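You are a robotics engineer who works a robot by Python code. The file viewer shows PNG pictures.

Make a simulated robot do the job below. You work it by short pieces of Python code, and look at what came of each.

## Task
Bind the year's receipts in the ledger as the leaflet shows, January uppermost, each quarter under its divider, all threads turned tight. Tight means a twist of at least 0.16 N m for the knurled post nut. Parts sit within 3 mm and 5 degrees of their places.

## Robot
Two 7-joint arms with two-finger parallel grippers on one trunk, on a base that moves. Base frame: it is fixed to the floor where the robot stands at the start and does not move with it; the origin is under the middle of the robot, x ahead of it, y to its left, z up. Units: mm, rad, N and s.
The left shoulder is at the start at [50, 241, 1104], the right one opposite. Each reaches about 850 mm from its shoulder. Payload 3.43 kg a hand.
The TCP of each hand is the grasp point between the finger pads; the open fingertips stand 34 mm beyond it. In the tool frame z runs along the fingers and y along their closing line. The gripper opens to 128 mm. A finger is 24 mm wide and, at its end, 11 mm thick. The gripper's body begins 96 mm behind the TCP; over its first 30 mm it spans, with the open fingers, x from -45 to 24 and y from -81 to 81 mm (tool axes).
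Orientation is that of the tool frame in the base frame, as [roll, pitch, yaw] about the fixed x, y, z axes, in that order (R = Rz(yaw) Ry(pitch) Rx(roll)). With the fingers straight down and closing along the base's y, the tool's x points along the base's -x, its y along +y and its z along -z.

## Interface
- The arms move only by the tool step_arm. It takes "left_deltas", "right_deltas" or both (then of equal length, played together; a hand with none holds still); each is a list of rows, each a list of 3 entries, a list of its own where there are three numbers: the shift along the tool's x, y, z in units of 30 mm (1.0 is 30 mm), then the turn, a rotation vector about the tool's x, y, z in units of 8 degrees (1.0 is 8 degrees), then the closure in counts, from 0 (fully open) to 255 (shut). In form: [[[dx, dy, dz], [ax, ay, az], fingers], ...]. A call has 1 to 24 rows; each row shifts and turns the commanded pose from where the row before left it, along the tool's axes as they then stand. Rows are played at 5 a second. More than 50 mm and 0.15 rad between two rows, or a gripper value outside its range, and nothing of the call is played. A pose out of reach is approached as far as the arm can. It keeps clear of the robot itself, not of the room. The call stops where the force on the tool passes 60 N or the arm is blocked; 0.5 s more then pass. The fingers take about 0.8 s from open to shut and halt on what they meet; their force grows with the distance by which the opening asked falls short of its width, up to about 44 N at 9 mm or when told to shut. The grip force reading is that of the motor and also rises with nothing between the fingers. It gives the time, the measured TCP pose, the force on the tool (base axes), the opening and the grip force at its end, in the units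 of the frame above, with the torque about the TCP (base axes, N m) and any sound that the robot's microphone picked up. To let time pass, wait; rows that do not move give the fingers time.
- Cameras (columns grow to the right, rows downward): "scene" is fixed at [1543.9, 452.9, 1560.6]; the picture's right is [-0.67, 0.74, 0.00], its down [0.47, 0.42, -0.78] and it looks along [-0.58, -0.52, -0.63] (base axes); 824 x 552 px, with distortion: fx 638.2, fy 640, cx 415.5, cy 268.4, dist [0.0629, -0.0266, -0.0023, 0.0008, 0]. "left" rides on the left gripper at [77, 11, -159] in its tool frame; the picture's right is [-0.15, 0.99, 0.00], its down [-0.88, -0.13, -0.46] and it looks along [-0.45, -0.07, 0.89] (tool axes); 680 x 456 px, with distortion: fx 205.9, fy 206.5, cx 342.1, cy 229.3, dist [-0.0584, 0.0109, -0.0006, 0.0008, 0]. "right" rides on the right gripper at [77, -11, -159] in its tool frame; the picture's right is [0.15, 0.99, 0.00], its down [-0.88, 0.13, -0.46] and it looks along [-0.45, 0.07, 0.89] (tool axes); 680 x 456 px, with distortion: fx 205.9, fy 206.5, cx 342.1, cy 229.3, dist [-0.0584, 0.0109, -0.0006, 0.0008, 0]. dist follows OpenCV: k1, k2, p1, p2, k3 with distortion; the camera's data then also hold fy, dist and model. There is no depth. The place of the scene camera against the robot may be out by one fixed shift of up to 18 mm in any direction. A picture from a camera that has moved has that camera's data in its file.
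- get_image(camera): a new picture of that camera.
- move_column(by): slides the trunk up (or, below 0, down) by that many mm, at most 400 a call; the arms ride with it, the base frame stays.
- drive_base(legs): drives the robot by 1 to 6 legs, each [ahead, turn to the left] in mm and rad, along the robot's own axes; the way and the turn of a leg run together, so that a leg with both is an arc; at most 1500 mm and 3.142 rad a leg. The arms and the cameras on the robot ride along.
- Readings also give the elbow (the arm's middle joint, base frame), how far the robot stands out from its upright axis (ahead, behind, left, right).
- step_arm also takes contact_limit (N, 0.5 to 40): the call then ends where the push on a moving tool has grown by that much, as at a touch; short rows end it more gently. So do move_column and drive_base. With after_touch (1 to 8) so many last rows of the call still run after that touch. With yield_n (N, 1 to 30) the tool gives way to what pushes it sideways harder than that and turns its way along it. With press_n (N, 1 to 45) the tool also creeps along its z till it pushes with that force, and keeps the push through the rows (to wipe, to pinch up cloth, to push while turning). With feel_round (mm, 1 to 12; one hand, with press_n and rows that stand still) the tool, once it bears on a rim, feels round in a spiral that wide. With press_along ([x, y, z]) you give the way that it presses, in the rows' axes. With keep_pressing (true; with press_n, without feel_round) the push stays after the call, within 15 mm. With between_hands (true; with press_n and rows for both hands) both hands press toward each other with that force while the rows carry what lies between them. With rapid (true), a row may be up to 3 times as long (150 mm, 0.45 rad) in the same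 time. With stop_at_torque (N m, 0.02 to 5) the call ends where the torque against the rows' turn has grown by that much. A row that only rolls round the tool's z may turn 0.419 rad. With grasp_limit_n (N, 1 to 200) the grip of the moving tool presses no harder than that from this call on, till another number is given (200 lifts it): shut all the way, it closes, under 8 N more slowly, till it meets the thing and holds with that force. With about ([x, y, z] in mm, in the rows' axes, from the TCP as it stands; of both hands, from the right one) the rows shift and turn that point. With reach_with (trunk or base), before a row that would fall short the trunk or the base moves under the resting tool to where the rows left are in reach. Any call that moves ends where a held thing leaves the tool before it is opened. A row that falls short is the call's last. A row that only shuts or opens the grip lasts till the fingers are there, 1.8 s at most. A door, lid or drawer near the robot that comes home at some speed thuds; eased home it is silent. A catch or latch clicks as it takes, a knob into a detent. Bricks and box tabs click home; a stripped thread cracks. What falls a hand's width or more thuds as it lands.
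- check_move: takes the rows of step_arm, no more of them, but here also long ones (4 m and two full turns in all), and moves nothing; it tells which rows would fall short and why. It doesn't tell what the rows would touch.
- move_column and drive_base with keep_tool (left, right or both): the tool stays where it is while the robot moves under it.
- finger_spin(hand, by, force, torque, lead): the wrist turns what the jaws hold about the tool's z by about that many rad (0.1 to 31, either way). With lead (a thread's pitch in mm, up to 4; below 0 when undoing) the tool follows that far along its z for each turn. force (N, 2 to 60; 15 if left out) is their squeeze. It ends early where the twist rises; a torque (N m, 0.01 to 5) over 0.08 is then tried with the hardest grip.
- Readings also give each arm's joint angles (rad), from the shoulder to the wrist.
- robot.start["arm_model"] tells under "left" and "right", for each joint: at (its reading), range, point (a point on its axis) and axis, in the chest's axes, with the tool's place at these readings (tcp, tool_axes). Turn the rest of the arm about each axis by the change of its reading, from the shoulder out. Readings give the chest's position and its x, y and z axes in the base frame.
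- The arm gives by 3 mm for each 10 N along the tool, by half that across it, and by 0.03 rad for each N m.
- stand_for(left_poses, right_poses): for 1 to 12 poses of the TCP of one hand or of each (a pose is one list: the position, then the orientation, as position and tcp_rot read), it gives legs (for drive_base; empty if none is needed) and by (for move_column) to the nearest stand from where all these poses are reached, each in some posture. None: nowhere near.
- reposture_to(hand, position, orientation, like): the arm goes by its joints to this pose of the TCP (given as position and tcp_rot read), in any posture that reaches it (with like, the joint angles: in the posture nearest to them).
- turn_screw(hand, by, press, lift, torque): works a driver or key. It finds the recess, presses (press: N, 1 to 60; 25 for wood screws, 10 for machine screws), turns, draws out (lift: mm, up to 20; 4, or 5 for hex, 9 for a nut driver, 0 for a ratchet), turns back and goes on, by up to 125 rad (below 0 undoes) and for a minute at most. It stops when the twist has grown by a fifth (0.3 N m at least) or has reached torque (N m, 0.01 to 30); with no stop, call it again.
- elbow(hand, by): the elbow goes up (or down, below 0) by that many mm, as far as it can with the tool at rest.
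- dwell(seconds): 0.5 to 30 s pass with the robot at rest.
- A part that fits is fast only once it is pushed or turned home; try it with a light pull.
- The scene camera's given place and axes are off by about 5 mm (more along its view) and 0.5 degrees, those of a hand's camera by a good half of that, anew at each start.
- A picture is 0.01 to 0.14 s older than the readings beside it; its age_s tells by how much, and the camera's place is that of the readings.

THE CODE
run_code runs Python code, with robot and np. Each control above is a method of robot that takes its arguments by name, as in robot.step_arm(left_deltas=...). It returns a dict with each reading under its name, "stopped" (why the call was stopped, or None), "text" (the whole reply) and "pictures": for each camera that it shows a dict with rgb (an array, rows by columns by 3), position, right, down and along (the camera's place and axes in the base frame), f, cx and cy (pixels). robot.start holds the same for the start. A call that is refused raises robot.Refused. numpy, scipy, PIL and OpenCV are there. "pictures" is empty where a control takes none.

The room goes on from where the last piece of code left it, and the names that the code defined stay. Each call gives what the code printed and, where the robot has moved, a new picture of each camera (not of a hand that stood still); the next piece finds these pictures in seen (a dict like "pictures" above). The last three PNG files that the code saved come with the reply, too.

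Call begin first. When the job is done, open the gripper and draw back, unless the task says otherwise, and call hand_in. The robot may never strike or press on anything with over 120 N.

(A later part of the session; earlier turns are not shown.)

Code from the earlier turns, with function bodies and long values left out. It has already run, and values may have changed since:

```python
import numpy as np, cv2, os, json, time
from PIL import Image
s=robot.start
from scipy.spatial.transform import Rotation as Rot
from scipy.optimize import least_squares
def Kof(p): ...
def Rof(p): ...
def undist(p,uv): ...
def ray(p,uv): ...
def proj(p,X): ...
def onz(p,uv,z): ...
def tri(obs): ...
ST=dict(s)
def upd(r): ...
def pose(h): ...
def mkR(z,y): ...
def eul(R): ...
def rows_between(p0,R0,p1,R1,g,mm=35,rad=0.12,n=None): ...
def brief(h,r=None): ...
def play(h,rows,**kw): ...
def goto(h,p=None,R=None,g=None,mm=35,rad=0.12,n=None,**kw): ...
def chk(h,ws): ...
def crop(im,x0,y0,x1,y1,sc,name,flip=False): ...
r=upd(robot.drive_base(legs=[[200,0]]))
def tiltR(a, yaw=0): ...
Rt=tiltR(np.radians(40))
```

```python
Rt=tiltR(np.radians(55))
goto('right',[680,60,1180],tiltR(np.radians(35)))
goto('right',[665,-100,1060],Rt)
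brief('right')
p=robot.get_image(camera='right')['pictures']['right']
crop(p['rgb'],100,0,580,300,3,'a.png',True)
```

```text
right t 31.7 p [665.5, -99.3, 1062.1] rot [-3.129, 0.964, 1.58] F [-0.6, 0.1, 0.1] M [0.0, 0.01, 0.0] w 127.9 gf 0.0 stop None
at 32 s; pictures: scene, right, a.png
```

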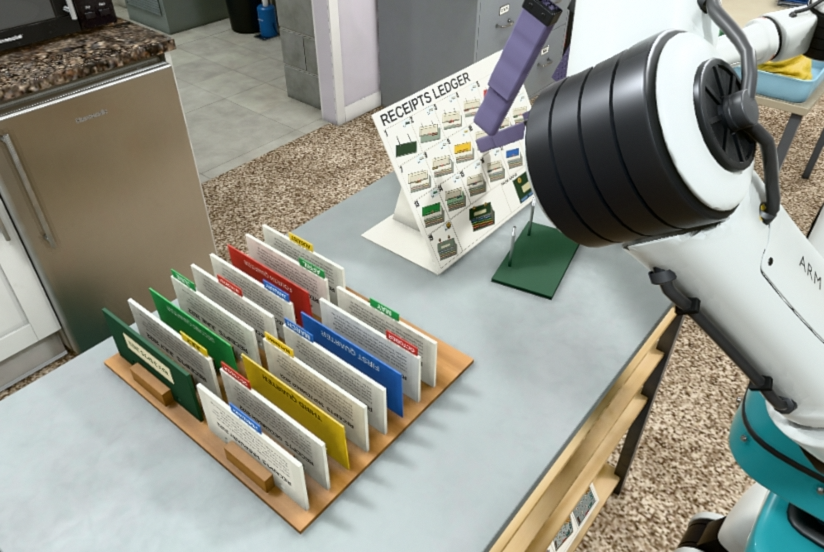

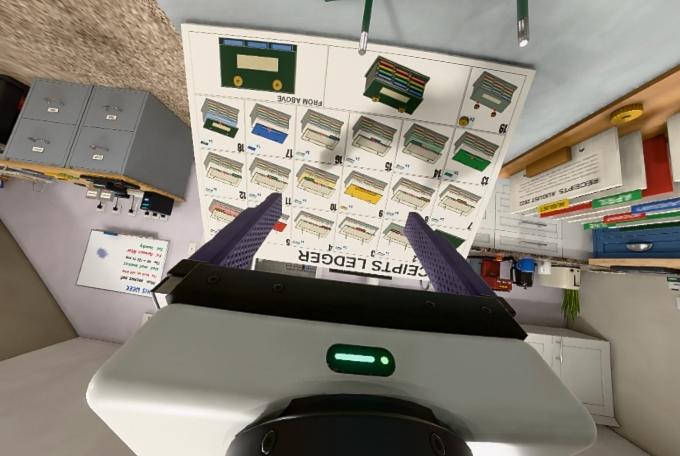

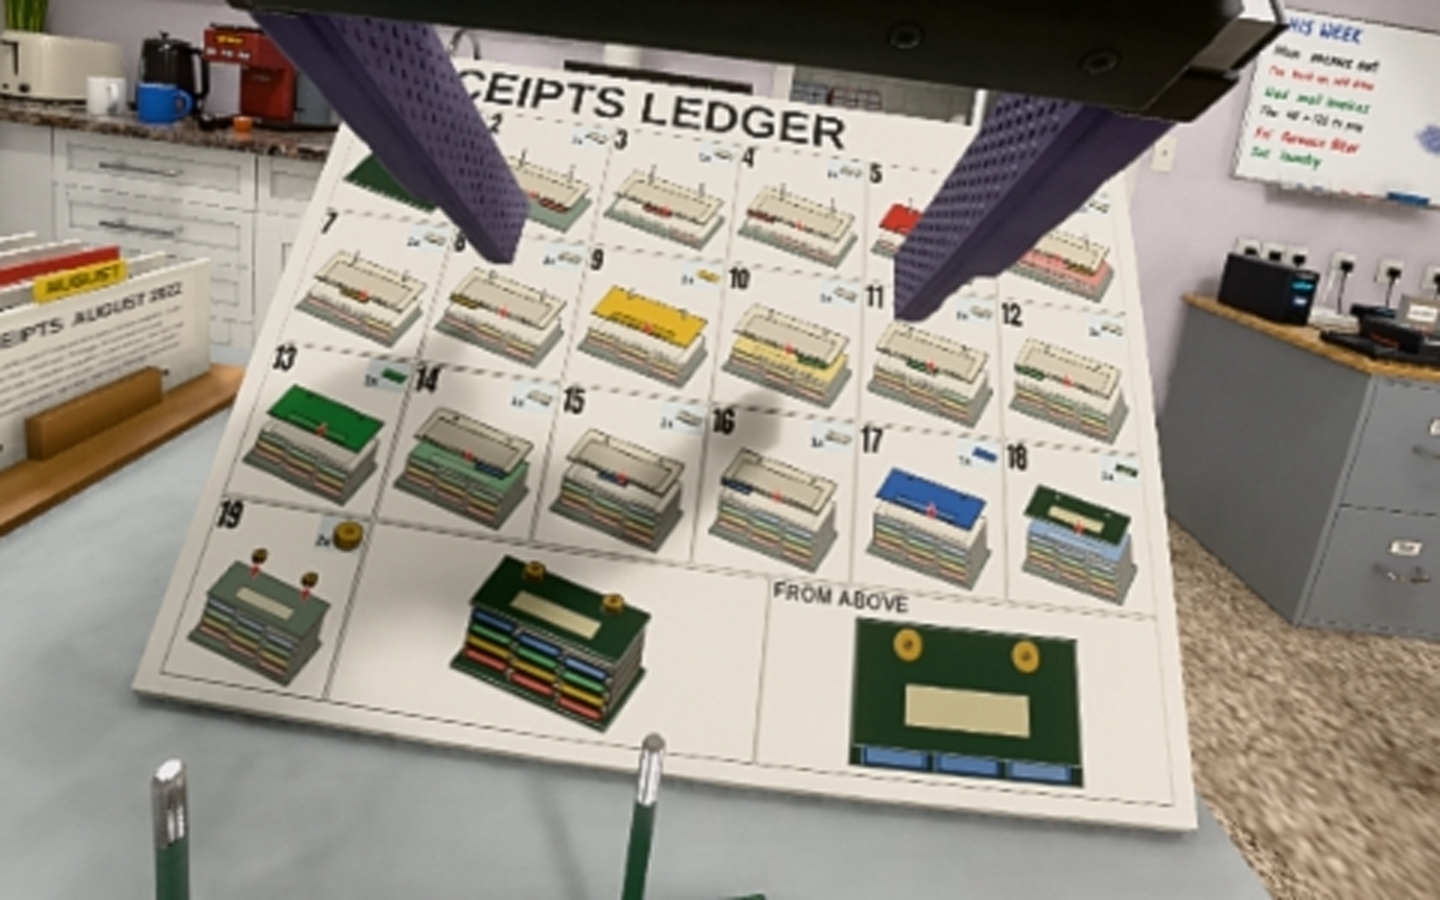

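```python
import pickle
VIEWS={}
def snap(h,name):
    r=robot.get_image(camera=h); p=r['pictures'][h]
    v=dict(p); 
    if h!='scene':
        v['tp'],v['tR']=pose(h)
    v['hand']=h; VIEWS[name]=v; return v
snap('right','leaf0')
Rt=tiltR(np.radians(55))
goto('right',[735,-165,1075],Rt)
v=snap('right','leaf1');crop(v['rgb'],130,0,550,290,3.5,'a.png',True)
goto('right',[570,-172,1075],Rt)
v=snap('right','leaf2');crop(v['rgb'],130,0,550,290,3.5,'b.png',True)
brief('right')
print(robot.get_image(camera='right').keys())
```

```text
right t 34.3 p [568.7, -175.6, 1075.9] rot [3.138, 0.961, 1.571] F [-0.7, 0.1, -0.3] M [0.01, -0.03, 0.0] w 127.9 gf 0.1 stop None
dict_keys(['stopped', 'text', 'taken', 'pictures'])
at 34 s; pictures: scene, right, a.png, b.png
```

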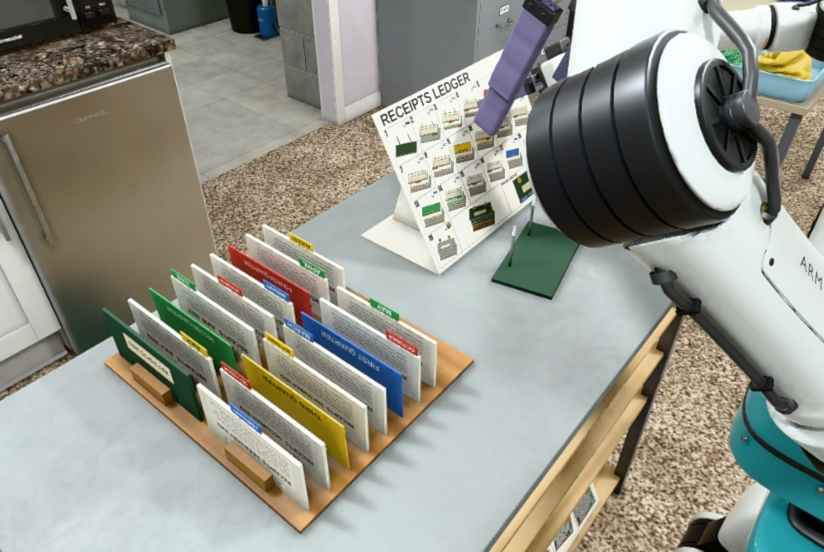

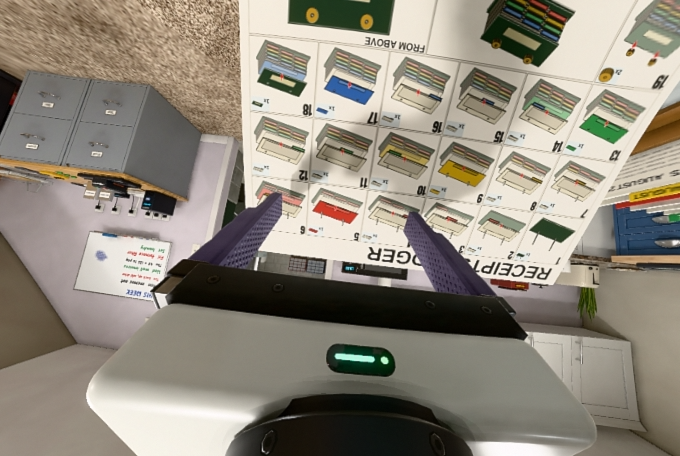

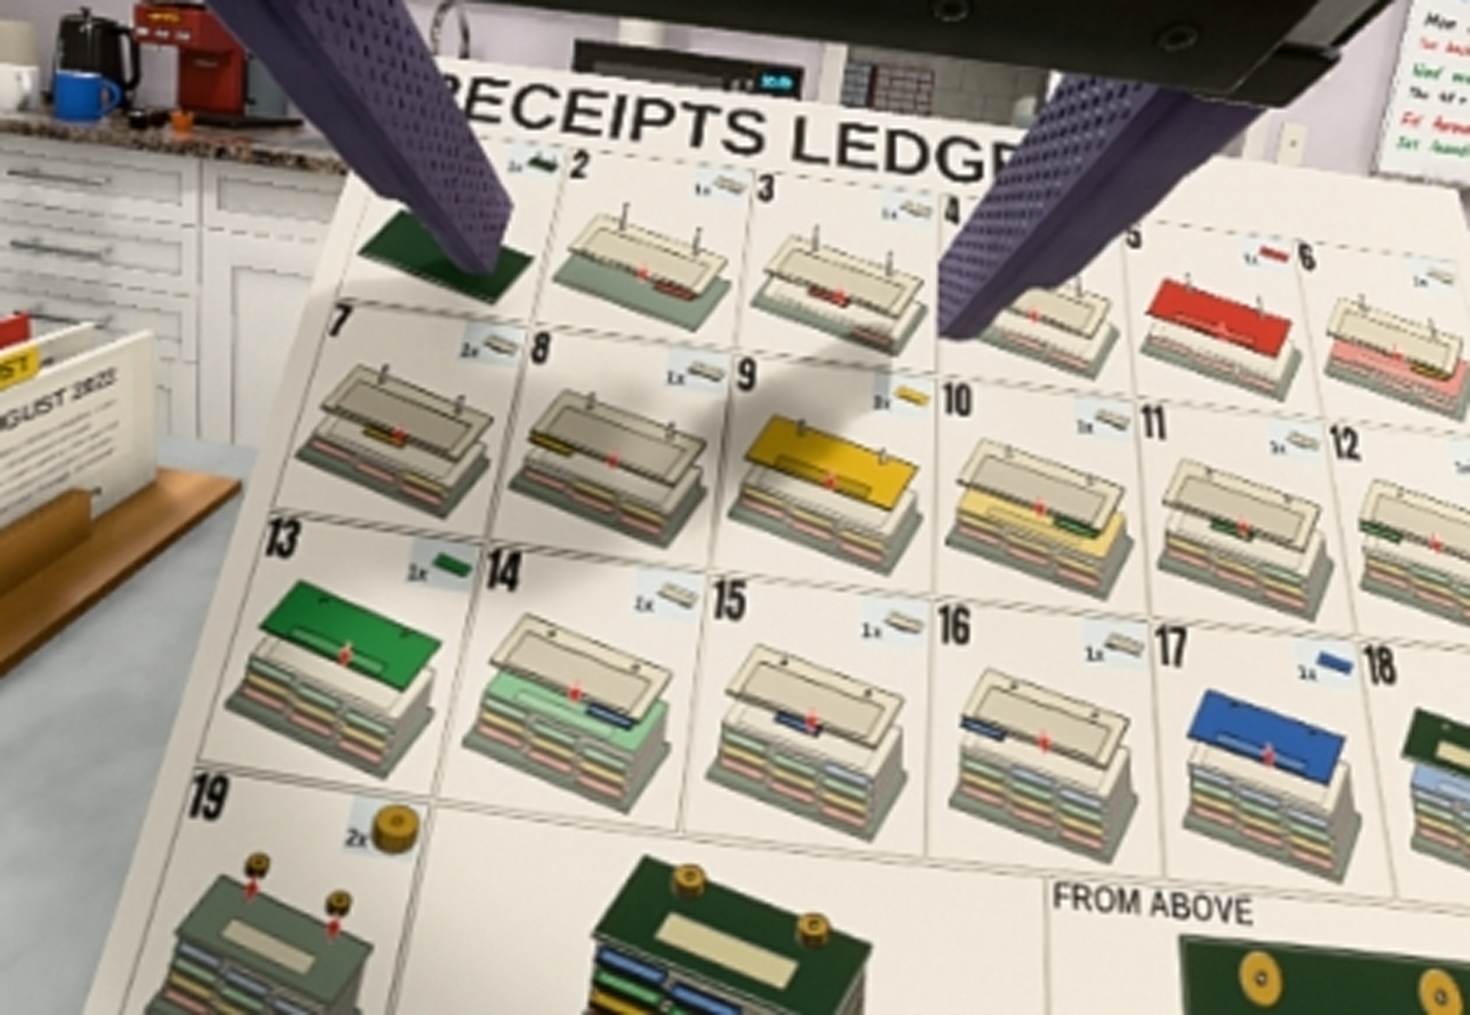

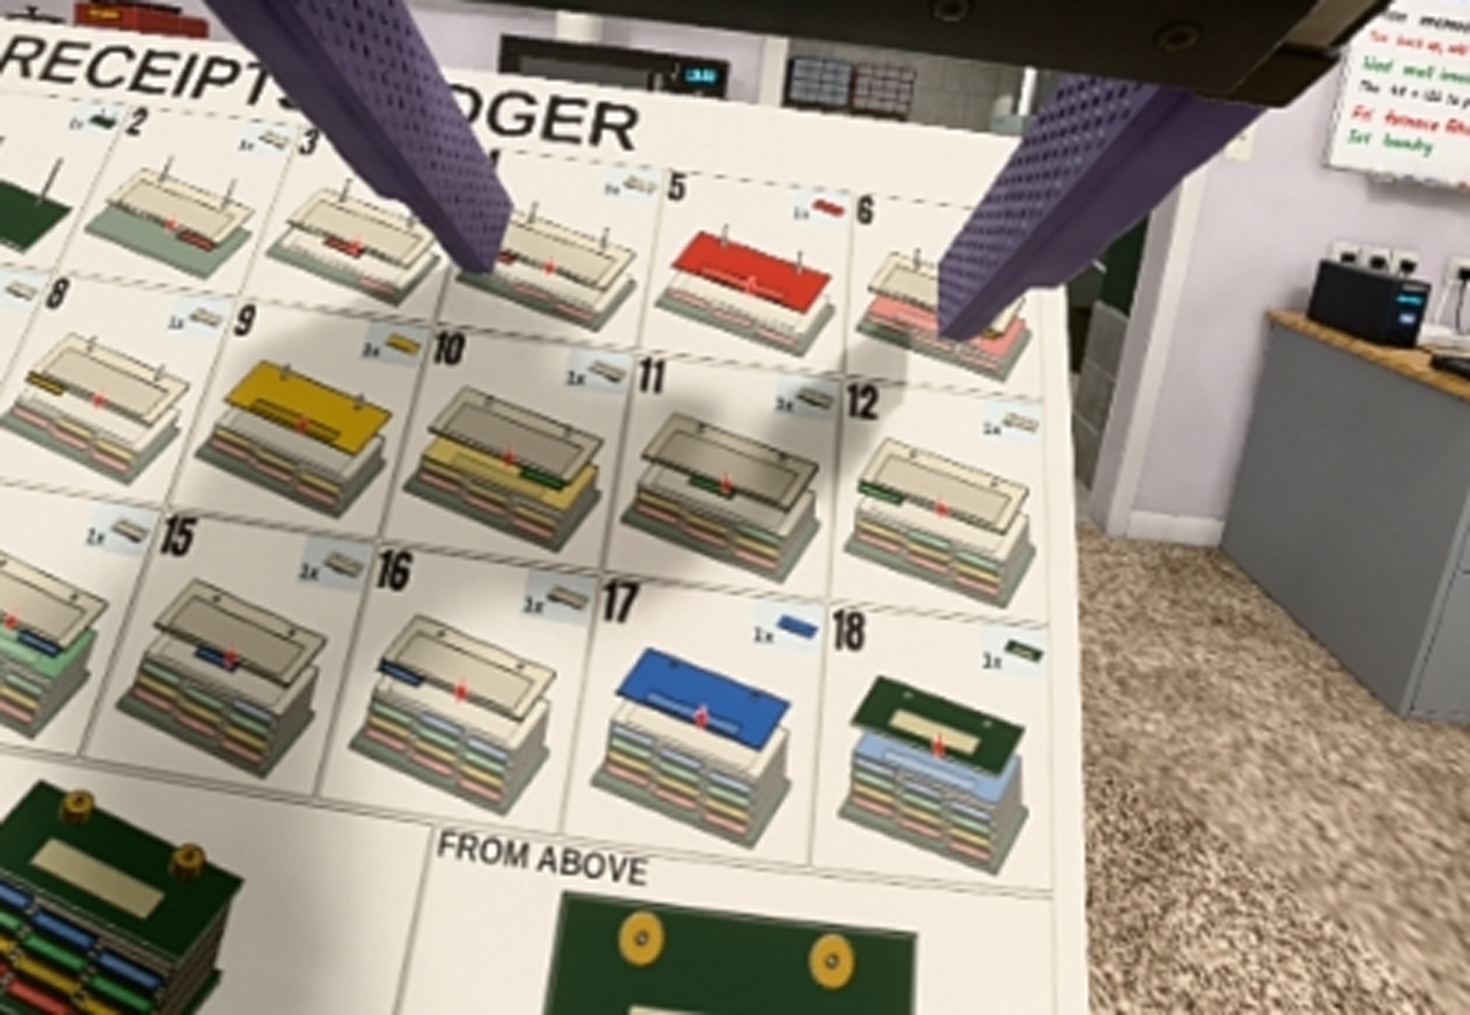

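```python
AM=s['arm_model']
def chest():
    return np.array(ST['chest position']),np.array(ST['chest axes'],float)
def fk(h,q,ch=None):
    m=AM[h];R=np.eye(3);t=np.zeros(3);pts=[]
    for i in range(7):
        a=np.array(m['axis'][i]);a=a/np.linalg.norm(a);c=np.array(m['point'][i])
        pts.append(R@c+t)
        Ri=Rot.from_rotvec(a*(q[i]-m['at'][i])).as_matrix()
        t=R@(c-Ri@c)+t;R=R@Ri
    cp,cR=chest() if ch is None else ch
    return cR@(R@np.array(m['tcp'])+t)+cp, cR@R@np.array(m['tool_axes']).T, np.array(pts)@cR.T+cp
print(ST['chest axes'])
for h in('left','right'):
    p,R,pts=fk(h,ST[h+'_joint angles']);print(p,pose(h)[0],np.degrees(Rot.from_matrix(R.T@pose(h)[1]).as_rotvec()),pts[3],ST[h+'_elbow'])
goto('right',[680,-20,1060],tiltR(np.radians(15)))
for yaw in (15+90,15-90):
    print(yaw,chk('right',[([700,0,1000],tiltR(0,np.radians(yaw))),([700,0,885],tiltR(0,np.radians(yaw)))]))
goto('right',[700,-10,990],tiltR(0,np.radians(15)))
brief('right');print(ST['right_joint angles'],ST['chest position'])
v=snap('right','led0');crop(v['rgb'],200,60,480,290,5,'a.png')
```

```text
[[0.0321, -0.9995, 0.0], [0.9995, 0.0321, -0.0001], [0.0001, 0.0, 1.0]]
[ 741.46  954.54 1329.72] [1039.9  154.2 1330.1] [ 66.03  -0.78 163.55] [ 485.08  769.57 1420.67] [1282.5, 355.4, 1421.6]
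[1231.75 1252.41 1075.01] [ 568.7 -175.6 1075.9] [144.3   -0.37 101.16] [1352.4   792.52 1248.89] [420.8, 275.6, 1248.7]
105 right hand would fall short: row 2, 3, 4, 5 (row 2: joint 7 at its end (1 is at the shoulder); short by 8.0 mm and 0.209 rad; another posture of the arm reaches the last pose; with reach_with the robot looks for a place from which the rows are in reach)
-75 every row is in reach
right t 37.1 p [698.9, -9.4, 986.9] rot [3.138, -0.006, 1.833] F [-1.1, 0.4, -1.2] M [-0.03, 0.04, -0.03] w 127.9 gf 0.0 stop None
[1.787, 0.538, -1.873, 1.323, -1.337, 1.44, -2.628] [877.7, 548.0, 1206.1]
at 37 s; pictures: scene, right, a.png
```

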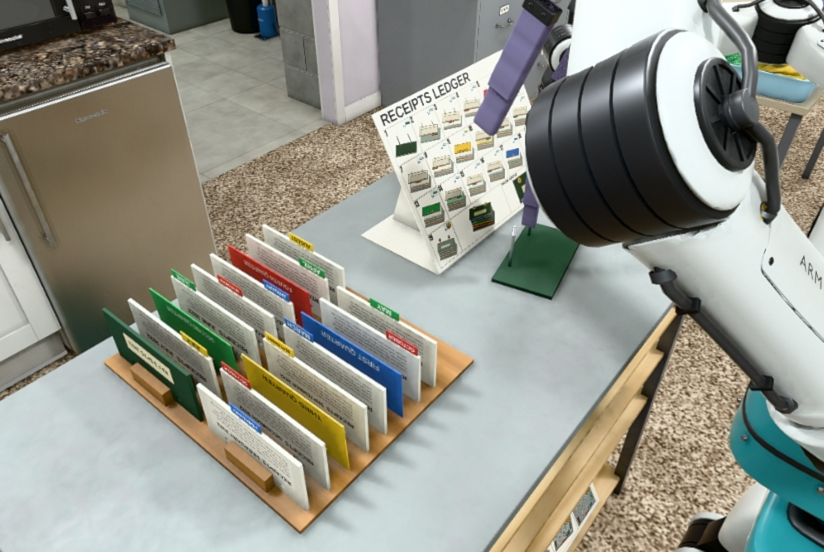

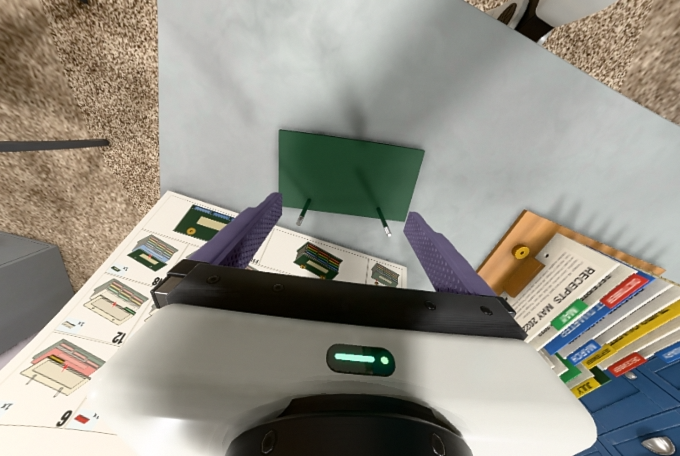

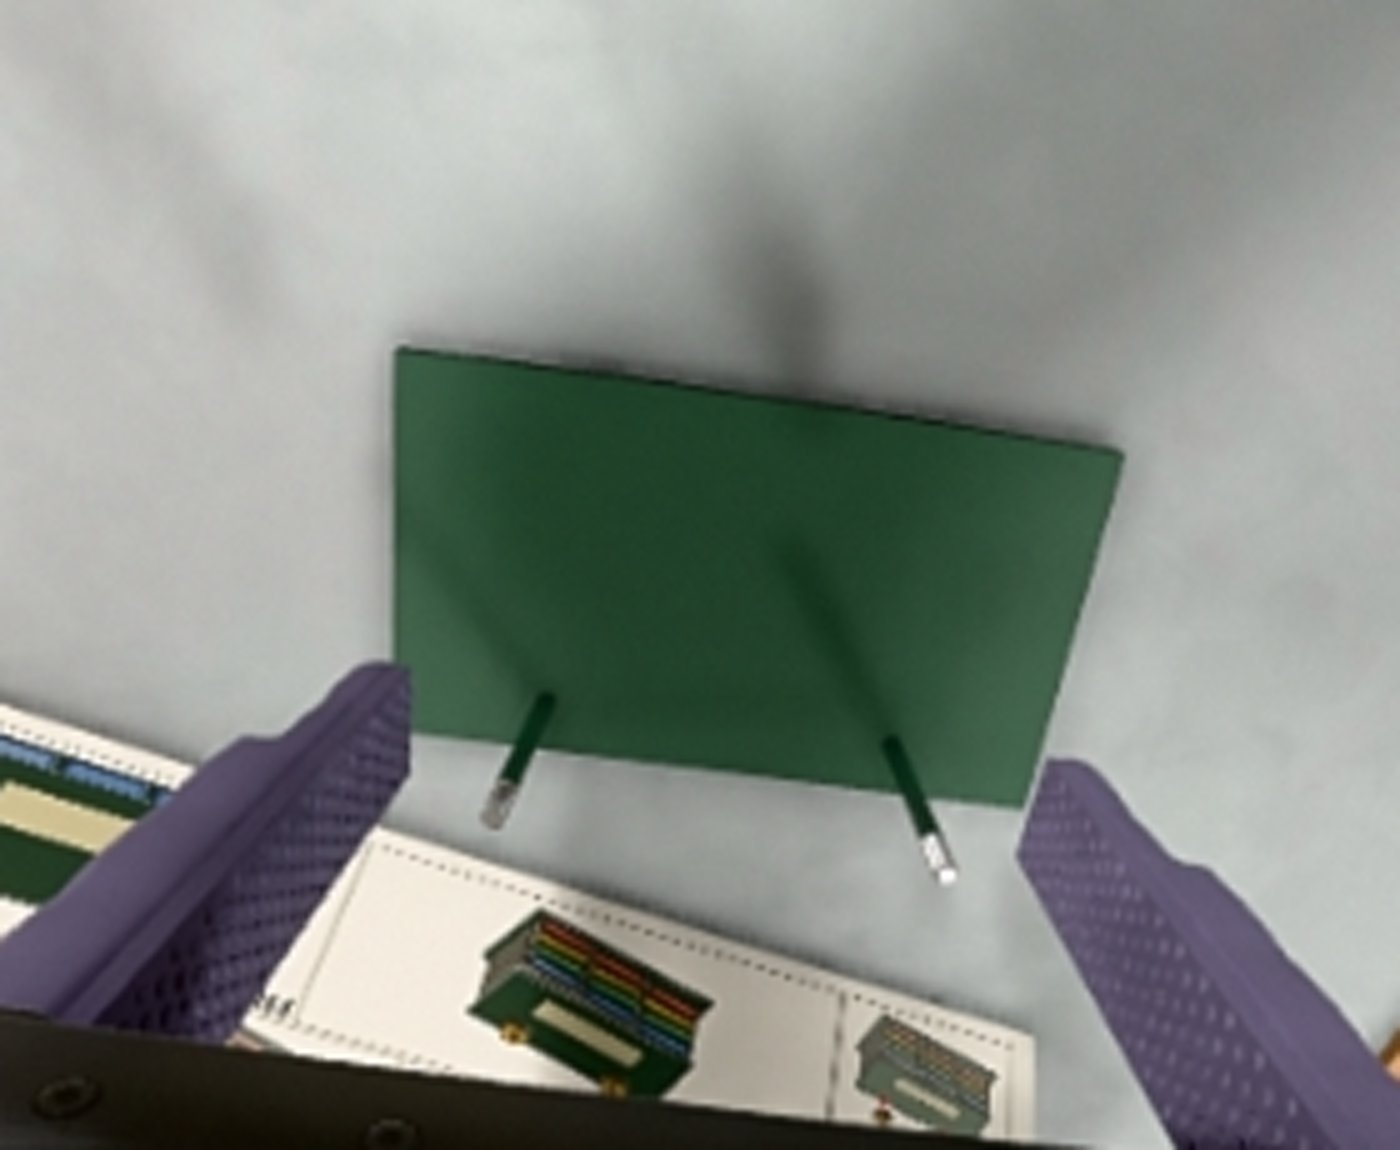

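```python
def chest():
    return np.array(ST['chest position']),np.array(ST['chest axes'],float).T
for h in('left','right'):
    p,R,pts=fk(h,ST[h+'_joint angles']);print(p,pose(h)[0],np.degrees(Rot.from_matrix(R.T@pose(h)[1]).as_rotvec()),pts[3],ST[h+'_elbow'])
rad=np.radians
plan=[('led1',[700,-25,985],tiltR(0,rad(-30))),('led2',[700,0,985],tiltR(0,rad(-75))),('led3',[700,0,1060],tiltR(0,rad(-75))),
('led4',[700,0,985],tiltR(0,rad(-120))),('led5',[700,20,985],tiltR(0,rad(-170))),('led6',[700,-20,985],tiltR(rad(25),rad(-75))),('led7',[700,-30,975],tiltR(rad(35),rad(-10)))]
for n,p,R in plan:
    t=chk('right',[(p,R)])
    if 'every row' not in t: print(n,t);continue
    goto('right',p,R); upd(robot.dwell(seconds=0.5)); snap('right',n); print(n,pose('right')[0]-p,ST['right_joint angles'])
def sheet(names,fn,box=(150,20,530,290),sc=1.3,cols=3):
    ims=[cv2.resize(VIEWS[n]['rgb'][box[1]:box[3],box[0]:box[2]],None,fx=sc,fy=sc,interpolation=cv2.INTER_CUBIC) for n in names]
    while len(ims)%cols: ims.append(np.zeros_like(ims[0]))
    Image.fromarray(np.vstack([np.hstack(ims[i:i+cols]) for i in range(0,len(ims),cols)])).save(fn)
sheet([n for n in VIEWS if n.startswith('led')],'a.png')
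```

```text
[1038.48  152.63 1330.95] [1040.   154.2 1330.2] [ 0.01  0.01 -0.1 ] [1283.07  353.4  1422.39] [1282.3, 353.5, 1420.6]
[698.8  -10.01 987.72] [698.9  -9.4 986.9] [-0.07 -0.04 -0.19] [ 504.53  215.11 1259.64] [502.2, 215.2, 1261.3]
led1 [-0.8 -0.8  0.2] [1.801, 0.49, -1.923, 1.239, -1.3, 1.414, -1.897]
led2 [ 0.5 -0.1  0.6] [1.873, 0.541, -1.995, 1.396, -1.269, 1.36, -1.035]
led3 [ 0.9  1.7 -1.2] [1.976, 0.531, -1.932, 1.349, -1.206, 1.511, -1.052]
led4 [ 0.5 -1.5  1.1] [1.909, 0.522, -2.059, 1.374, -1.208, 1.333, -0.281]
led5 [-2.8 -0.5  1.1] [1.993, 0.539, -2.162, 1.494, -1.166, 1.26, 0.639]
led6 [ 1.5  0.2 -0.8] [1.925, 0.239, -2.18, 1.299, -1.421, 1.473, -0.862]
led7 [ 1.8  1.5 -1. ] [1.965, 0.597, -2.19, 1.855, -2.03, 1.061, -1.506]
at 55 s; pictures: scene, right, a.png
```

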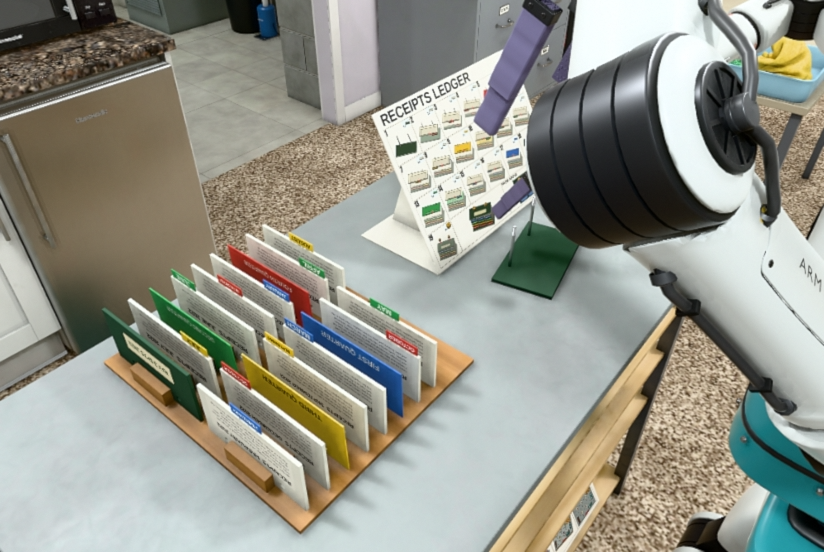

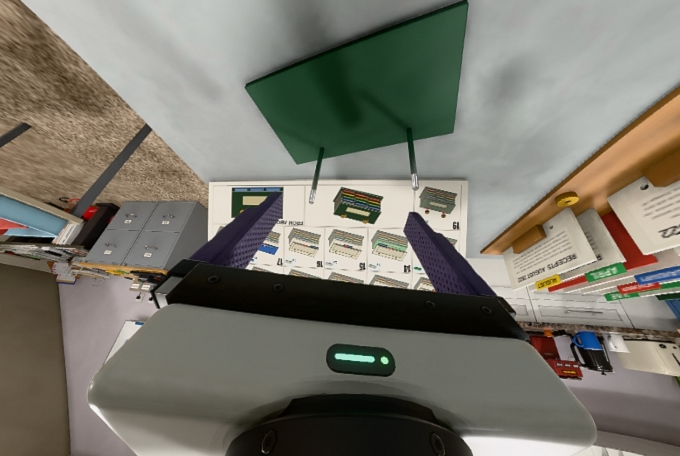

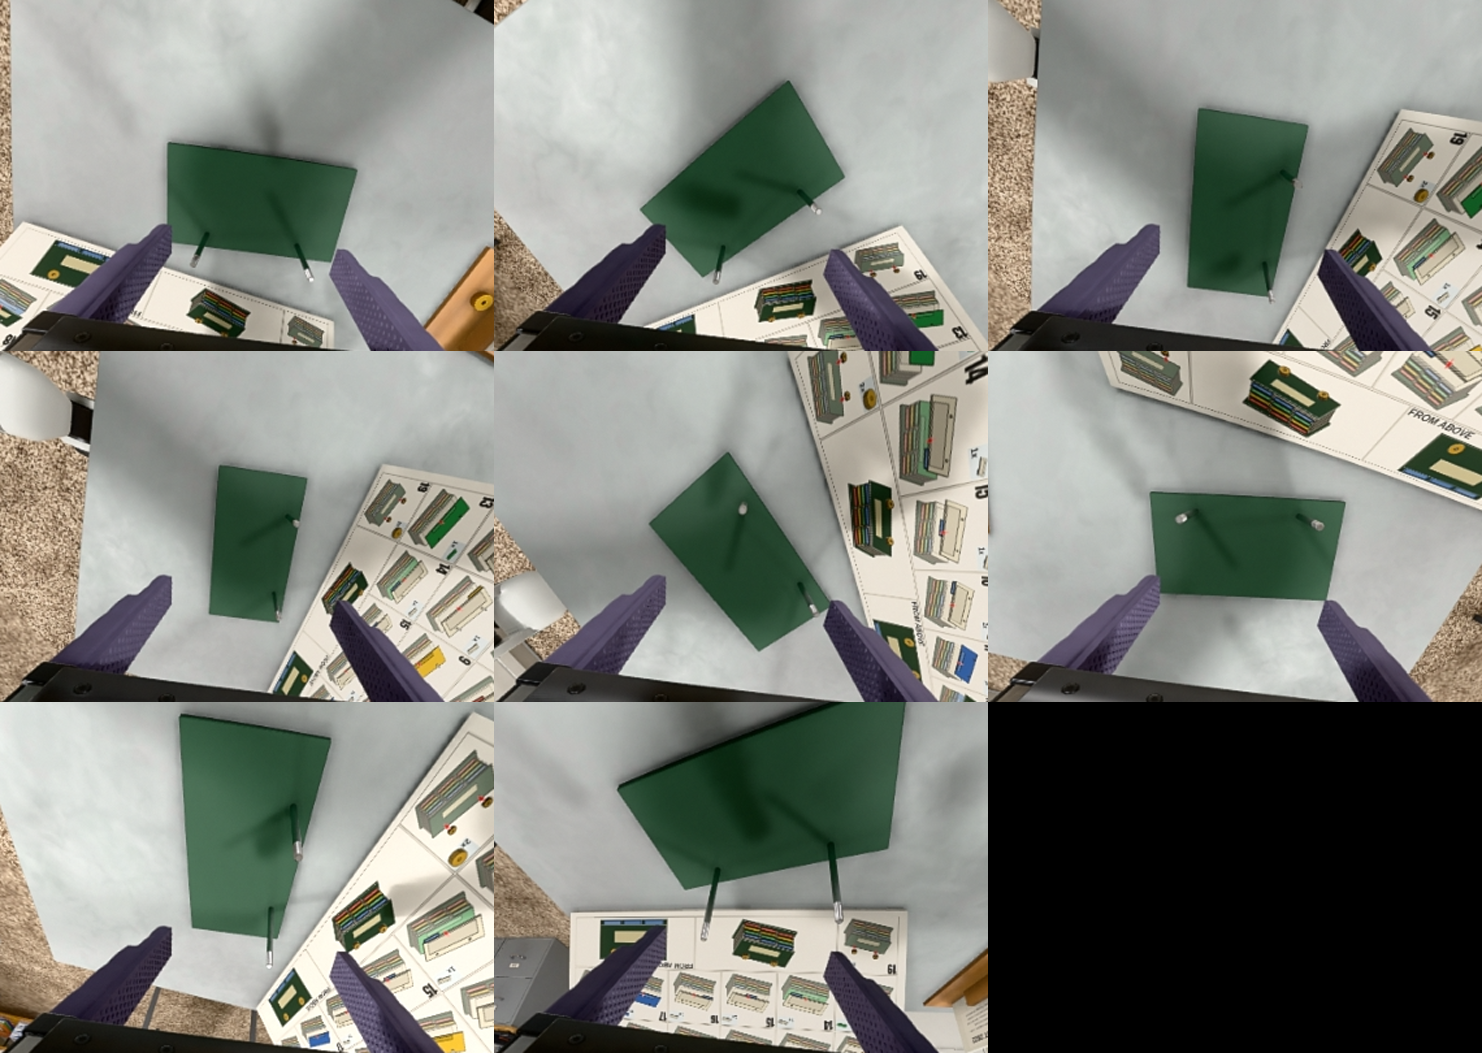

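```python
V=VIEWS
print(tri([(V['leaf0'],(181,24)),(V['led7'],(209,181)),(V['led0'],(167,191))]))
print(tri([(V['leaf0'],(535,67)),(V['led7'],(467,180)),(V['led0'],(407,267))]))
print(tri([(V['leaf0'],(363,53)),(V['led7'],(311,202)),(V['led0'],(298.5,224))]))
print(tri([(V['leaf0'],(523,43)),(V['led7'],(415,187)),(V['led0'],(389,235))]))
# nominal hand-eye from picture data
for n in ['led0','led1','led2','led5']:
    v=V[n];print(v['tR'].T@(v['position']-v['tp']),np.degrees(Rot.from_matrix(v['tR'].T@Rof(v)).as_rotvec()))
```

```text
(array([ 456.34, -124.71,  849.73]), [array([ 0.1, -3.7]), array([-0.4,  0.9]), array([-0.9,  1. ])])
(array([ 862.01, -100.01,  851.12]), [array([1. , 0.7]), array([ 0.7, -0.1]), array([-1.2, -0.4])])
(array([662.69, -50.98, 937.1 ]), [array([ 0.7, -3.5]), array([0.1, 1. ]), array([-0.5,  0.8])])
(array([763.21, -22.94, 936.15]), [array([ 0.9, -3.6]), array([1. , 1.6]), array([-0.5,  0.2])])
[  76.12  -11.77 -157.89] [-22.49 -19.33  80.02]
[  76.72  -11.01 -159.24] [-22.23 -19.31  79.95]
[  77.74  -13.35 -158.88] [-22.48 -19.27  79.92]
[  77.92  -10.76 -157.32] [-22.38 -19.32  79.97]
at 55 s; pictures: none, as the robot has not moved
```

```python
def nomHE(h):
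    if h=='right': M=np.array([[0.15,0.99,0.0],[-0.88,0.13,-0.46],[-0.45,0.07,0.89]]).T; t=np.array([77,-11,-159.])
    else: M=np.array([[-0.15,0.99,0.0],[-0.88,-0.13,-0.46],[-0.45,-0.07,0.89]]).T; t=np.array([77,11,-159.])
    U,_,Vt=np.linalg.svd(M);return t,U@Vt
HE={h:nomHE(h) for h in('left','right')}
HE['right']=(HE['right'][0],Rot.from_matrix([V[n]['tR'].T@Rof(V[n]) for n in V]).mean().as_matrix())
print(HE['right'][1])
KH=Kof(V['led0']);DH=np.array(V['led0']['dist'],float)
def projc(Xc):
    x=Xc[...,0]/Xc[...,2];y=Xc[...,1]/Xc[...,2];r2=x*x+y*y
    k1,k2,p1,p2,k3=DH;f=1+k1*r2+k2*r2*r2
    xd=x*f+2*p1*x*y+p2*(r2+2*x*x);yd=y*f+p1*(r2+2*y*y)+2*p2*x*y
    return np.stack([KH[0,0]*xd+KH[0,2],KH[1,1]*yd+KH[1,2]],-1)
def campose(v,he=None,d=None):
    t,R=HE[v['hand']] if he is None else he
    tp,tR=v['tp'],v['tR']
    if d is not None: tp=tp+d[:3];tR=Rot.from_rotvec(d[3:]).as_matrix()@tR
    return tp+tR@t,tR@R
def pj(cam,X): return projc((np.asarray(X,float)-cam[0])@cam[1])
# gripper mask for the right camera (open)
def gmask(h):
    m=np.zeros((456,680),np.uint8)
    if h=='right':
        for poly in ([(150,280),(185,255),(245,205),(280,188),(287,200),(286,220),(250,268),(440,285),(400,232),(406,208),(422,208),(500,292),(520,300),(605,420),(605,456),(80,456),(80,380)],):
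            cv2.fillPoly(m,[np.array(poly)],255)
    else:
        cv2.fillPoly(m,[np.array([(135,330),(160,298),(185,290),(262,207),(280,207),(284,232),(247,293),(455,270),(405,217),(407,186),(425,186),(525,260),(562,290),(680,400),(680,456),(40,456)])],255)
    return cv2.dilate(m,np.ones((5,5),np.uint8))
GM={h:gmask(h) for h in('left','right')}
def rectify(img,cam,O,ex,ey,w,hh,res,mask=None):
    u,vv=np.meshgrid(np.arange(int(w*res))/res,np.arange(int(hh*res))/res)
    X=O+u[...,None]*ex+vv[...,None]*ey
    Xc=(X-cam[0])@cam[1]
    uv=projc(Xc).astype(np.float32)
    bad=(Xc[...,2]<=10)|(np.hypot(Xc[...,0],Xc[...,1])>2.4*Xc[...,2]);uv[bad]=-100
    out=cv2.remap(img,uv[...,0],uv[...,1],cv2.INTER_CUBIC)
    ok=cv2.remap(255-(mask if mask is not None else np.zeros(img.shape[:2],np.uint8)),uv[...,0],uv[...,1],cv2.INTER_NEAREST)
    return out,ok,uv
A=np.array([862,-100,851.]);B=np.array([456.3,-124.7,850.])
lex=(B-A)/np.linalg.norm(B-A);hz=np.cross(lex,[0,0,1]);hz=hz*np.sign(hz[1])
up=-hz*0.5+np.array([0,0,0.866]);LO=A+up*300;ley=-up
names=list(V)
rect={n:rectify(V[n]['rgb'],campose(V[n]),LO,lex,ley,410,305,1.2,GM['right']) for n in names}
ims=[rect[n][0]*(rect[n][1][...,None]>0) for n in names]
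while len(ims)%4: ims.append(0*ims[0])
Image.fromarray(np.vstack([np.hstack(ims[i:i+4]) for i in range(0,len(ims),4)])).save('a.png')
```

```text
[[ 0.15 -0.88 -0.45]
 [ 0.99  0.13  0.07]
 [-0.   -0.46  0.89]]
at 55 s; pictures: a.png
```

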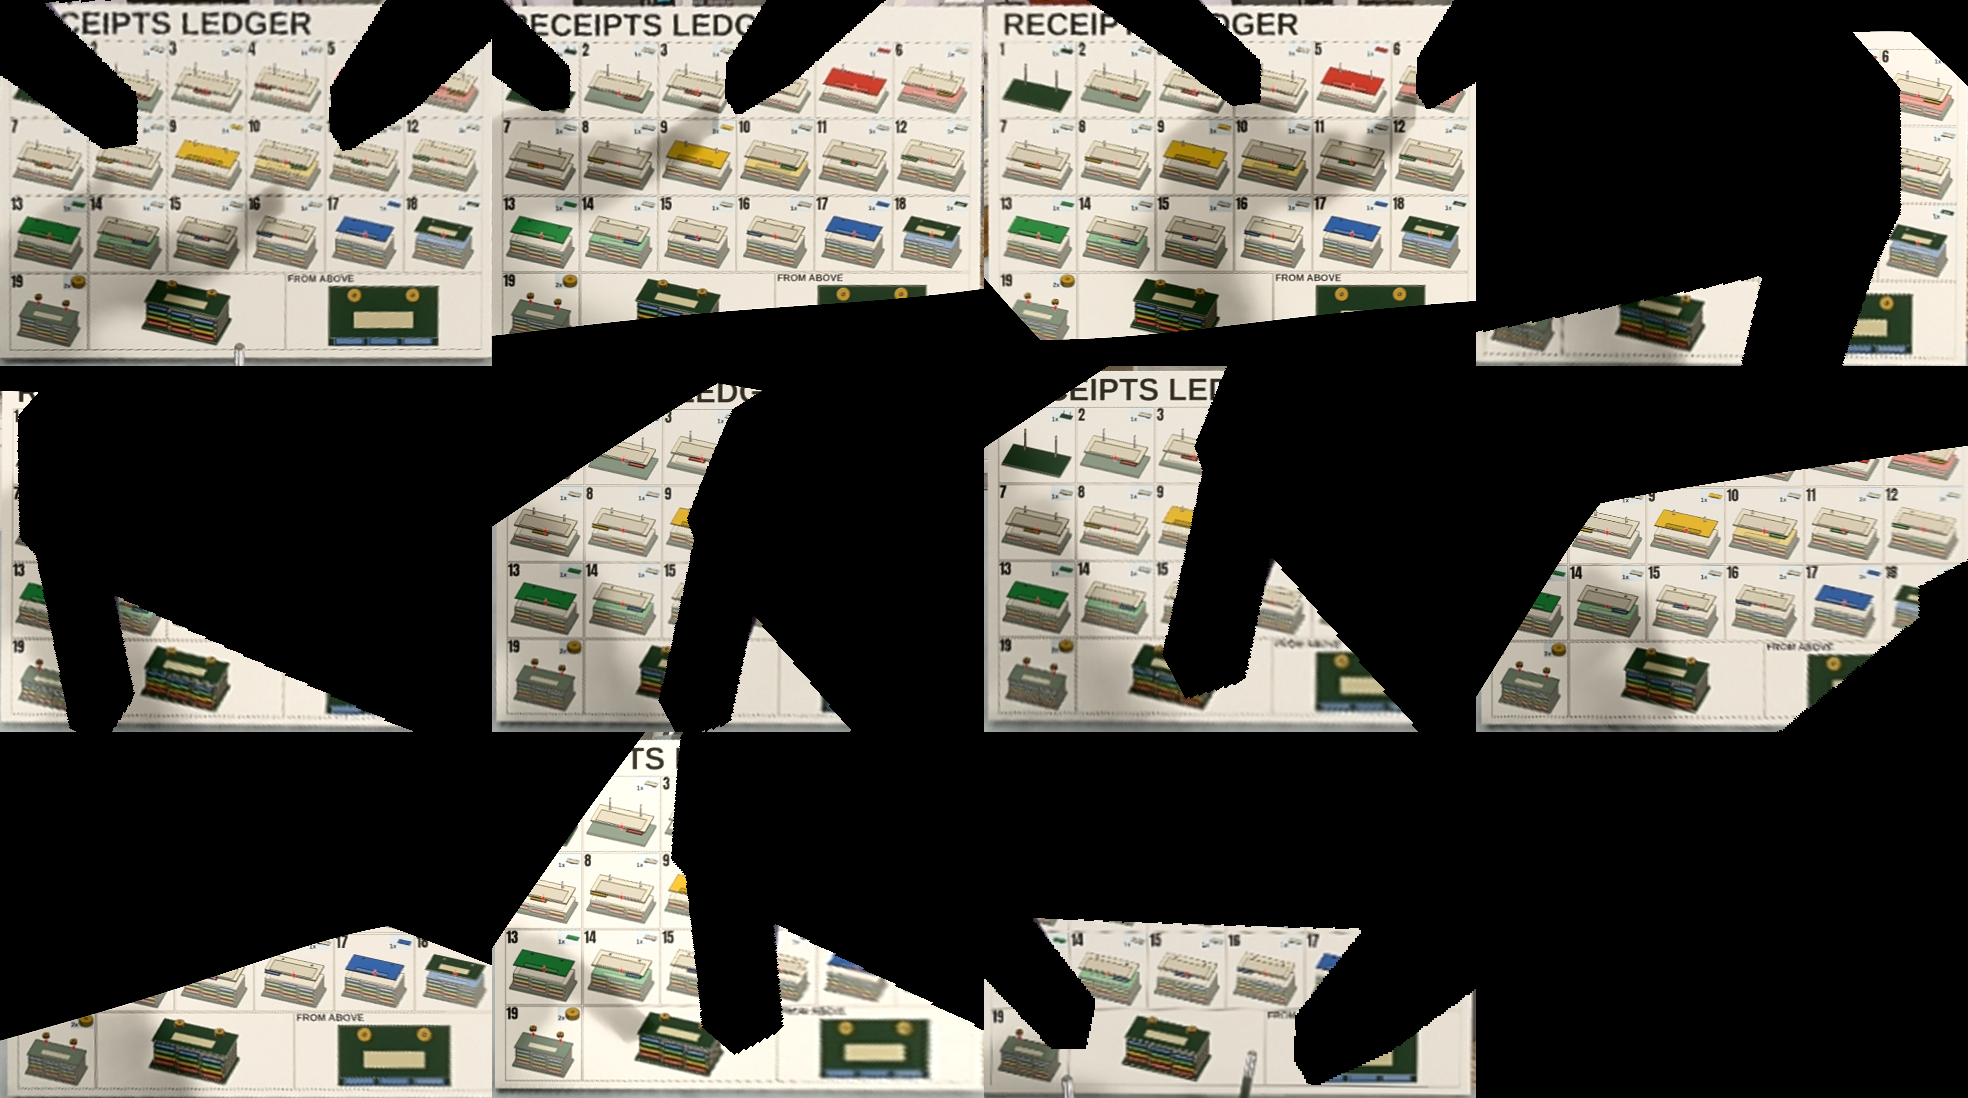

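```python
from scipy.ndimage import map_coordinates, gaussian_filter
def gray(im): return im.astype(np.float32)@np.array([.3,.59,.11],np.float32)
def subpix(r,ix,iy):
    def f(a,b,c): 
        d=a-2*b+c; return 0 if d==0 else 0.5*(a-c)/d
    return ix+f(r[iy,ix-1],r[iy,ix],r[iy,ix+1]),iy+f(r[iy-1,ix],r[iy,ix],r[iy+1,ix])
def leaf_matches(rect,res=1.2,hw=15,sr=8):
    G={n:gaussian_filter(gray(r[0]),0.9) for n,r in rect.items()}
    obs=[];pts=[]
    for cy in range(30,345,18):
        for cx in range(28,468,18):
            good=[n for n in rect if rect[n][1][cy-hw-3:cy+hw+4,cx-hw-3:cx+hw+4].min()>0]
            if len(good)<2 or cy+hw+sr>=G[good[0]].shape[0]: continue
            def area(n):
                uv=rect[n][2];J=np.array([uv[cy,cx+1]-uv[cy,cx],uv[cy+1,cx]-uv[cy,cx]]);return np.linalg.svd(J)[1][1]
            ref=max(good,key=area);T=G[ref][cy-hw:cy+hw+1,cx-hw:cx+hw+1]
            gy,gx=np.gradient(T);ev=np.linalg.eigvalsh([[np.mean(gx*gx),np.mean(gx*gy)],[np.mean(gx*gy),np.mean(gy*gy)]])
            if ev[0]<15: continue
            o=[(ref,rect[ref][2][cy,cx])]
            for n in good:
                if n==ref or area(n)<0.3: continue
                r=cv2.matchTemplate(G[n][cy-hw-sr:cy+hw+sr+1,cx-hw-sr:cx+hw+sr+1],T,cv2.TM_CCOEFF_NORMED)
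                iy,ix=np.unravel_index(r.argmax(),r.shape)
                if r.max()<0.88 or min(ix,iy)==0 or max(ix,iy)==2*sr: continue
                x,y=subpix(r,ix,iy);x+=cx-sr;y+=cy-sr
                o.append((n,np.array([map_coordinates(rect[n][2][...,k],[[y],[x]],order=1)[0] for k in(0,1)])))
            if len(o)>1:
                obs+=[(len(pts),n,uv) for n,uv in o];pts.append((cx/res,cy/res))
    return np.array(pts),obs
lp,lobs=leaf_matches(rect)
print(len(lp),len(lobs),{n:sum(o[1]==n for o in lobs) for n in names})
def edge_pts(img,cam,A,B,mask=None,sr=3,step=3,t0=0.06,t1=0.94,pol=0,chan=None,minG=6):
    # returns list of (t, uv) on strongest gradient across the projected segment
    g=gray(img) if chan is None else chan
    a,b=pj(cam,[A,B]);n=int(max(3,np.linalg.norm(b-a)/step))
    ts=np.linspace(t0,t1,n);X=A+ts[:,None]*(B-A);uv=pj(cam,X);d=pj(cam,X+1e-3*(B-A))-uv;d/=np.linalg.norm(d,axis=1)[:,None]
    nr=np.c_[-d[:,1],d[:,0]];ss=np.arange(-sr-1,sr+1.01,0.25);out=[]
    for t,u,nn,dd in zip(ts,uv,nr,d):
        if not(5<u[0]<674 and 5<u[1]<450): continue
        if mask is not None and mask[int(u[1]),int(u[0])]: continue
        pr=np.mean([map_coordinates(g,[u[1]+ss*nn[1]+k*dd[1],u[0]+ss*nn[0]+k*dd[0]],order=1) for k in(-1,0,1)],0)
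        gr=(pr[4:]-pr[:-4]);s2=ss[2:-2]
        gr=np.abs(gr) if pol==0 else gr*pol
        i=gr.argmax()
        if gr[i]<minG or i<2 or i>len(gr)-3: continue
        lo=max(0,i-4);hi=min(len(gr),i+5);w=np.clip(gr[lo:hi]-0.5*gr[i],0,None)
        out.append((t,u+nn*(w@s2[lo:hi])/w.sum()))
    return out
def ledger_corners(q):
    cx,cy,yaw,Ln,Dp,zt,th=q[:7];ex=np.array([np.cos(yaw),np.sin(yaw),0]);ey=np.array([-ex[1],ex[0],0]);c=np.array([cx,cy,zt])
    return np.array([c+sx*Ln/2*ex+sy*Dp/2*ey for sx,sy in((-1,-1),(1,-1),(1,1),(-1,1))])
for n,uvs in dict(led0=[(279,130),(424,150),(404,221)],led2=[(312,103.5),(396,116),(304,241)]).items():
    for uv in uvs: print(n,onz(V[n],uv,851))
```

```text
263 1090 {'leaf0': 195, 'leaf1': 198, 'leaf2': 216, 'led0': 9, 'led1': 17, 'led2': 70, 'led3': 115, 'led4': 135, 'led5': 16, 'led6': 81, 'led7': 38}
led0 [595.06  23.99 851.  ]
led0 [782.91  78.23 851.  ]
led0 [812.42 -24.58 851.  ]
led2 [779.44  75.91 851.  ]
led2 [809.34 -26.54 851.  ]
led2 [589.23  20.6  851.  ]
at 55 s; pictures: none, as the robot has not moved
```

```python
def ledger_obs(q,cam,img,mask,sr):
    C=ledger_corners(q);out=[]
    for k in range(4):
        A,B=C[k],C[(k+1)%4];nrm=np.cross(B-A,[0,0,1.])
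        low=(cam[0]-A)@nrm>0
        dz=np.array([0,0,-q[6]*low])
        for t,uv in edge_pts(img,cam,A+dz,B+dz,mask,sr=sr,chan=img[...,0].astype(np.float32),minG=25,pol=0,step=5): out.append((k,low,t,uv))
    return out
def line_res(cam,A,B,uvn):
    n=np.cross((A-cam[0])@cam[1],(B-cam[0])@cam[1]);n=n/np.linalg.norm(n[...,:2],axis=-1,keepdims=True)
    return (np.sum(uvn*n[...,:2],-1)+n[...,2])*206
PH=V['led0']
def BA(names,lp,lobs,eobs,x0,he0):
    N=len(names);idx={n:i for i,n in enumerate(names)}
    pi=np.array([o[0] for o in lobs]);vi=np.array([idx[o[1]] for o in lobs]);uv=np.array([o[2] for o in lobs])
    E={n:(np.array([o[0] for o in e]),np.array([o[1] for o in e]),undist(PH,[o[3] for o in e])) for n,e in eobs.items() if len(e)}
    ln=np.cross(lex,ley)
    def unpack(x):
        he=(he0[0]+x[:3],he0[1]@Rot.from_rotvec(x[3:6]*1e-3).as_matrix())
        q=x[6:13];pl=x[13:16];d=x[16:16+6*N].reshape(N,6)*[1,1,1,1e-3,1e-3,1e-3];P=x[16+6*N:].reshape(-1,2)
        X=LO+P[:,:1]*lex+P[:,1:]*ley+(pl[0]+pl[1]*(P[:,:1]-200)/200+pl[2]*(P[:,1:]-150)/150)*ln
        return he,q,d,X
    def f(x):
        he,q,d,X=unpack(x);cams=[campose(V[n],he,d[i]) for i,n in enumerate(names)]
        ct=np.array([c[0] for c in cams]);cR=np.array([c[1] for c in cams])
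        r=[((projc(np.einsum('ni,nij->nj',X[pi]-ct[vi],cR[vi]))-uv)/0.3).ravel()]
        C=ledger_corners(q)
        for n,(k,low,un) in E.items():
            dz=np.outer(low,[0,0,-q[6]]);r.append(line_res(cams[idx[n]],C[k]+dz,C[(k+1)%4]+dz,un)/0.4)
        r.append((d/[0.7,0.7,0.7,0.0015,0.0015,0.0015]).ravel());r.append(x[:6]/[3,3,3,6,6,6]);r.append([(q[6]-5)/1])
        return np.concatenate(r)
    sol=least_squares(f,x0,loss='soft_l1',x_scale='jac',max_nfev=25)
    return sol,unpack(sol.x)
q=np.array([701,-1,rad(15.8),196,106,851,5.]);he0=HE['right']
x=np.r_[np.zeros(6),q,np.zeros(3),np.zeros(6*len(names)),lp.ravel()]
he=he0;d=np.zeros((len(names),6))
for it in range(2):
    t0=time.time()
    eobs={n:ledger_obs(q,campose(V[n],he,d[i]),V[n]['rgb'],GM['right'],4 if it==0 else 2) for i,n in enumerate(names) if n.startswith('led')}
    sol,(he,q,d,LX)=BA(names,lp,lobs,eobs,x,he0);x=sol.x
    print(time.time()-t0,x[:6],q,np.degrees(q[2]),x[13:16],np.median(np.abs(sol.fun[:2*len(lobs)]))*0.3,np.median(np.abs(sol.fun[2*len(lobs):-80]))*.4)
print(d*[1,1,1,1e3,1e3,1e3])
print(np.sqrt(np.diag(np.linalg.pinv(sol.jac.T@sol.jac))[:13]))
```

```text
30.928173780441284 [ 0.16 -0.26 -0.71  0.9  -1.13 -2.44] [699.81  -2.11   0.28 198.46 108.18 852.98   6.81] 15.974309758259063 [ 0.24 -0.43  0.28] 0.04540511568980322 0.08165398243857674
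23.65305185317993 [ 2.17 -1.89 -3.38  3.62 -7.36 -2.38] [699.38   0.87   0.28 203.88 111.12 846.49   5.93] 15.768623731582599 [ 3.73 -1.25 -0.22] 0.04516940318423224 0.07751896944709513
[[ 0.49 -0.09 -1.25  1.03 -0.18 -1.78]
 [ 0.54 -0.57 -0.21  1.44 -0.1  -1.17]
 [-0.1   0.18 -0.1   2.97 -0.9  -0.43]
 [ 0.11 -0.27  0.6  -2.47  0.5  -1.53]
 [-0.31  0.3   0.18  0.26  0.77  1.61]
 [ 0.24  0.46 -0.23 -1.    0.65  1.09]
 [ 0.13 -0.43 -0.25 -0.72 -1.04  0.59]
 [-1.68 -0.11  0.46 -1.48  0.35 -0.73]
 [ 0.1   0.15 -0.09  0.6  -0.25 -0.29]
 [ 0.3   0.32  0.22  0.49  0.4   1.36]
 [-1.85 -0.    0.23 -2.1   0.17  0.94]]
[0.53 0.44 0.73 0.96 1.31 1.23 0.37 0.38 0.   0.83 0.45 1.38 0.48]
at 55 s; pictures: none, as the robot has not moved
```

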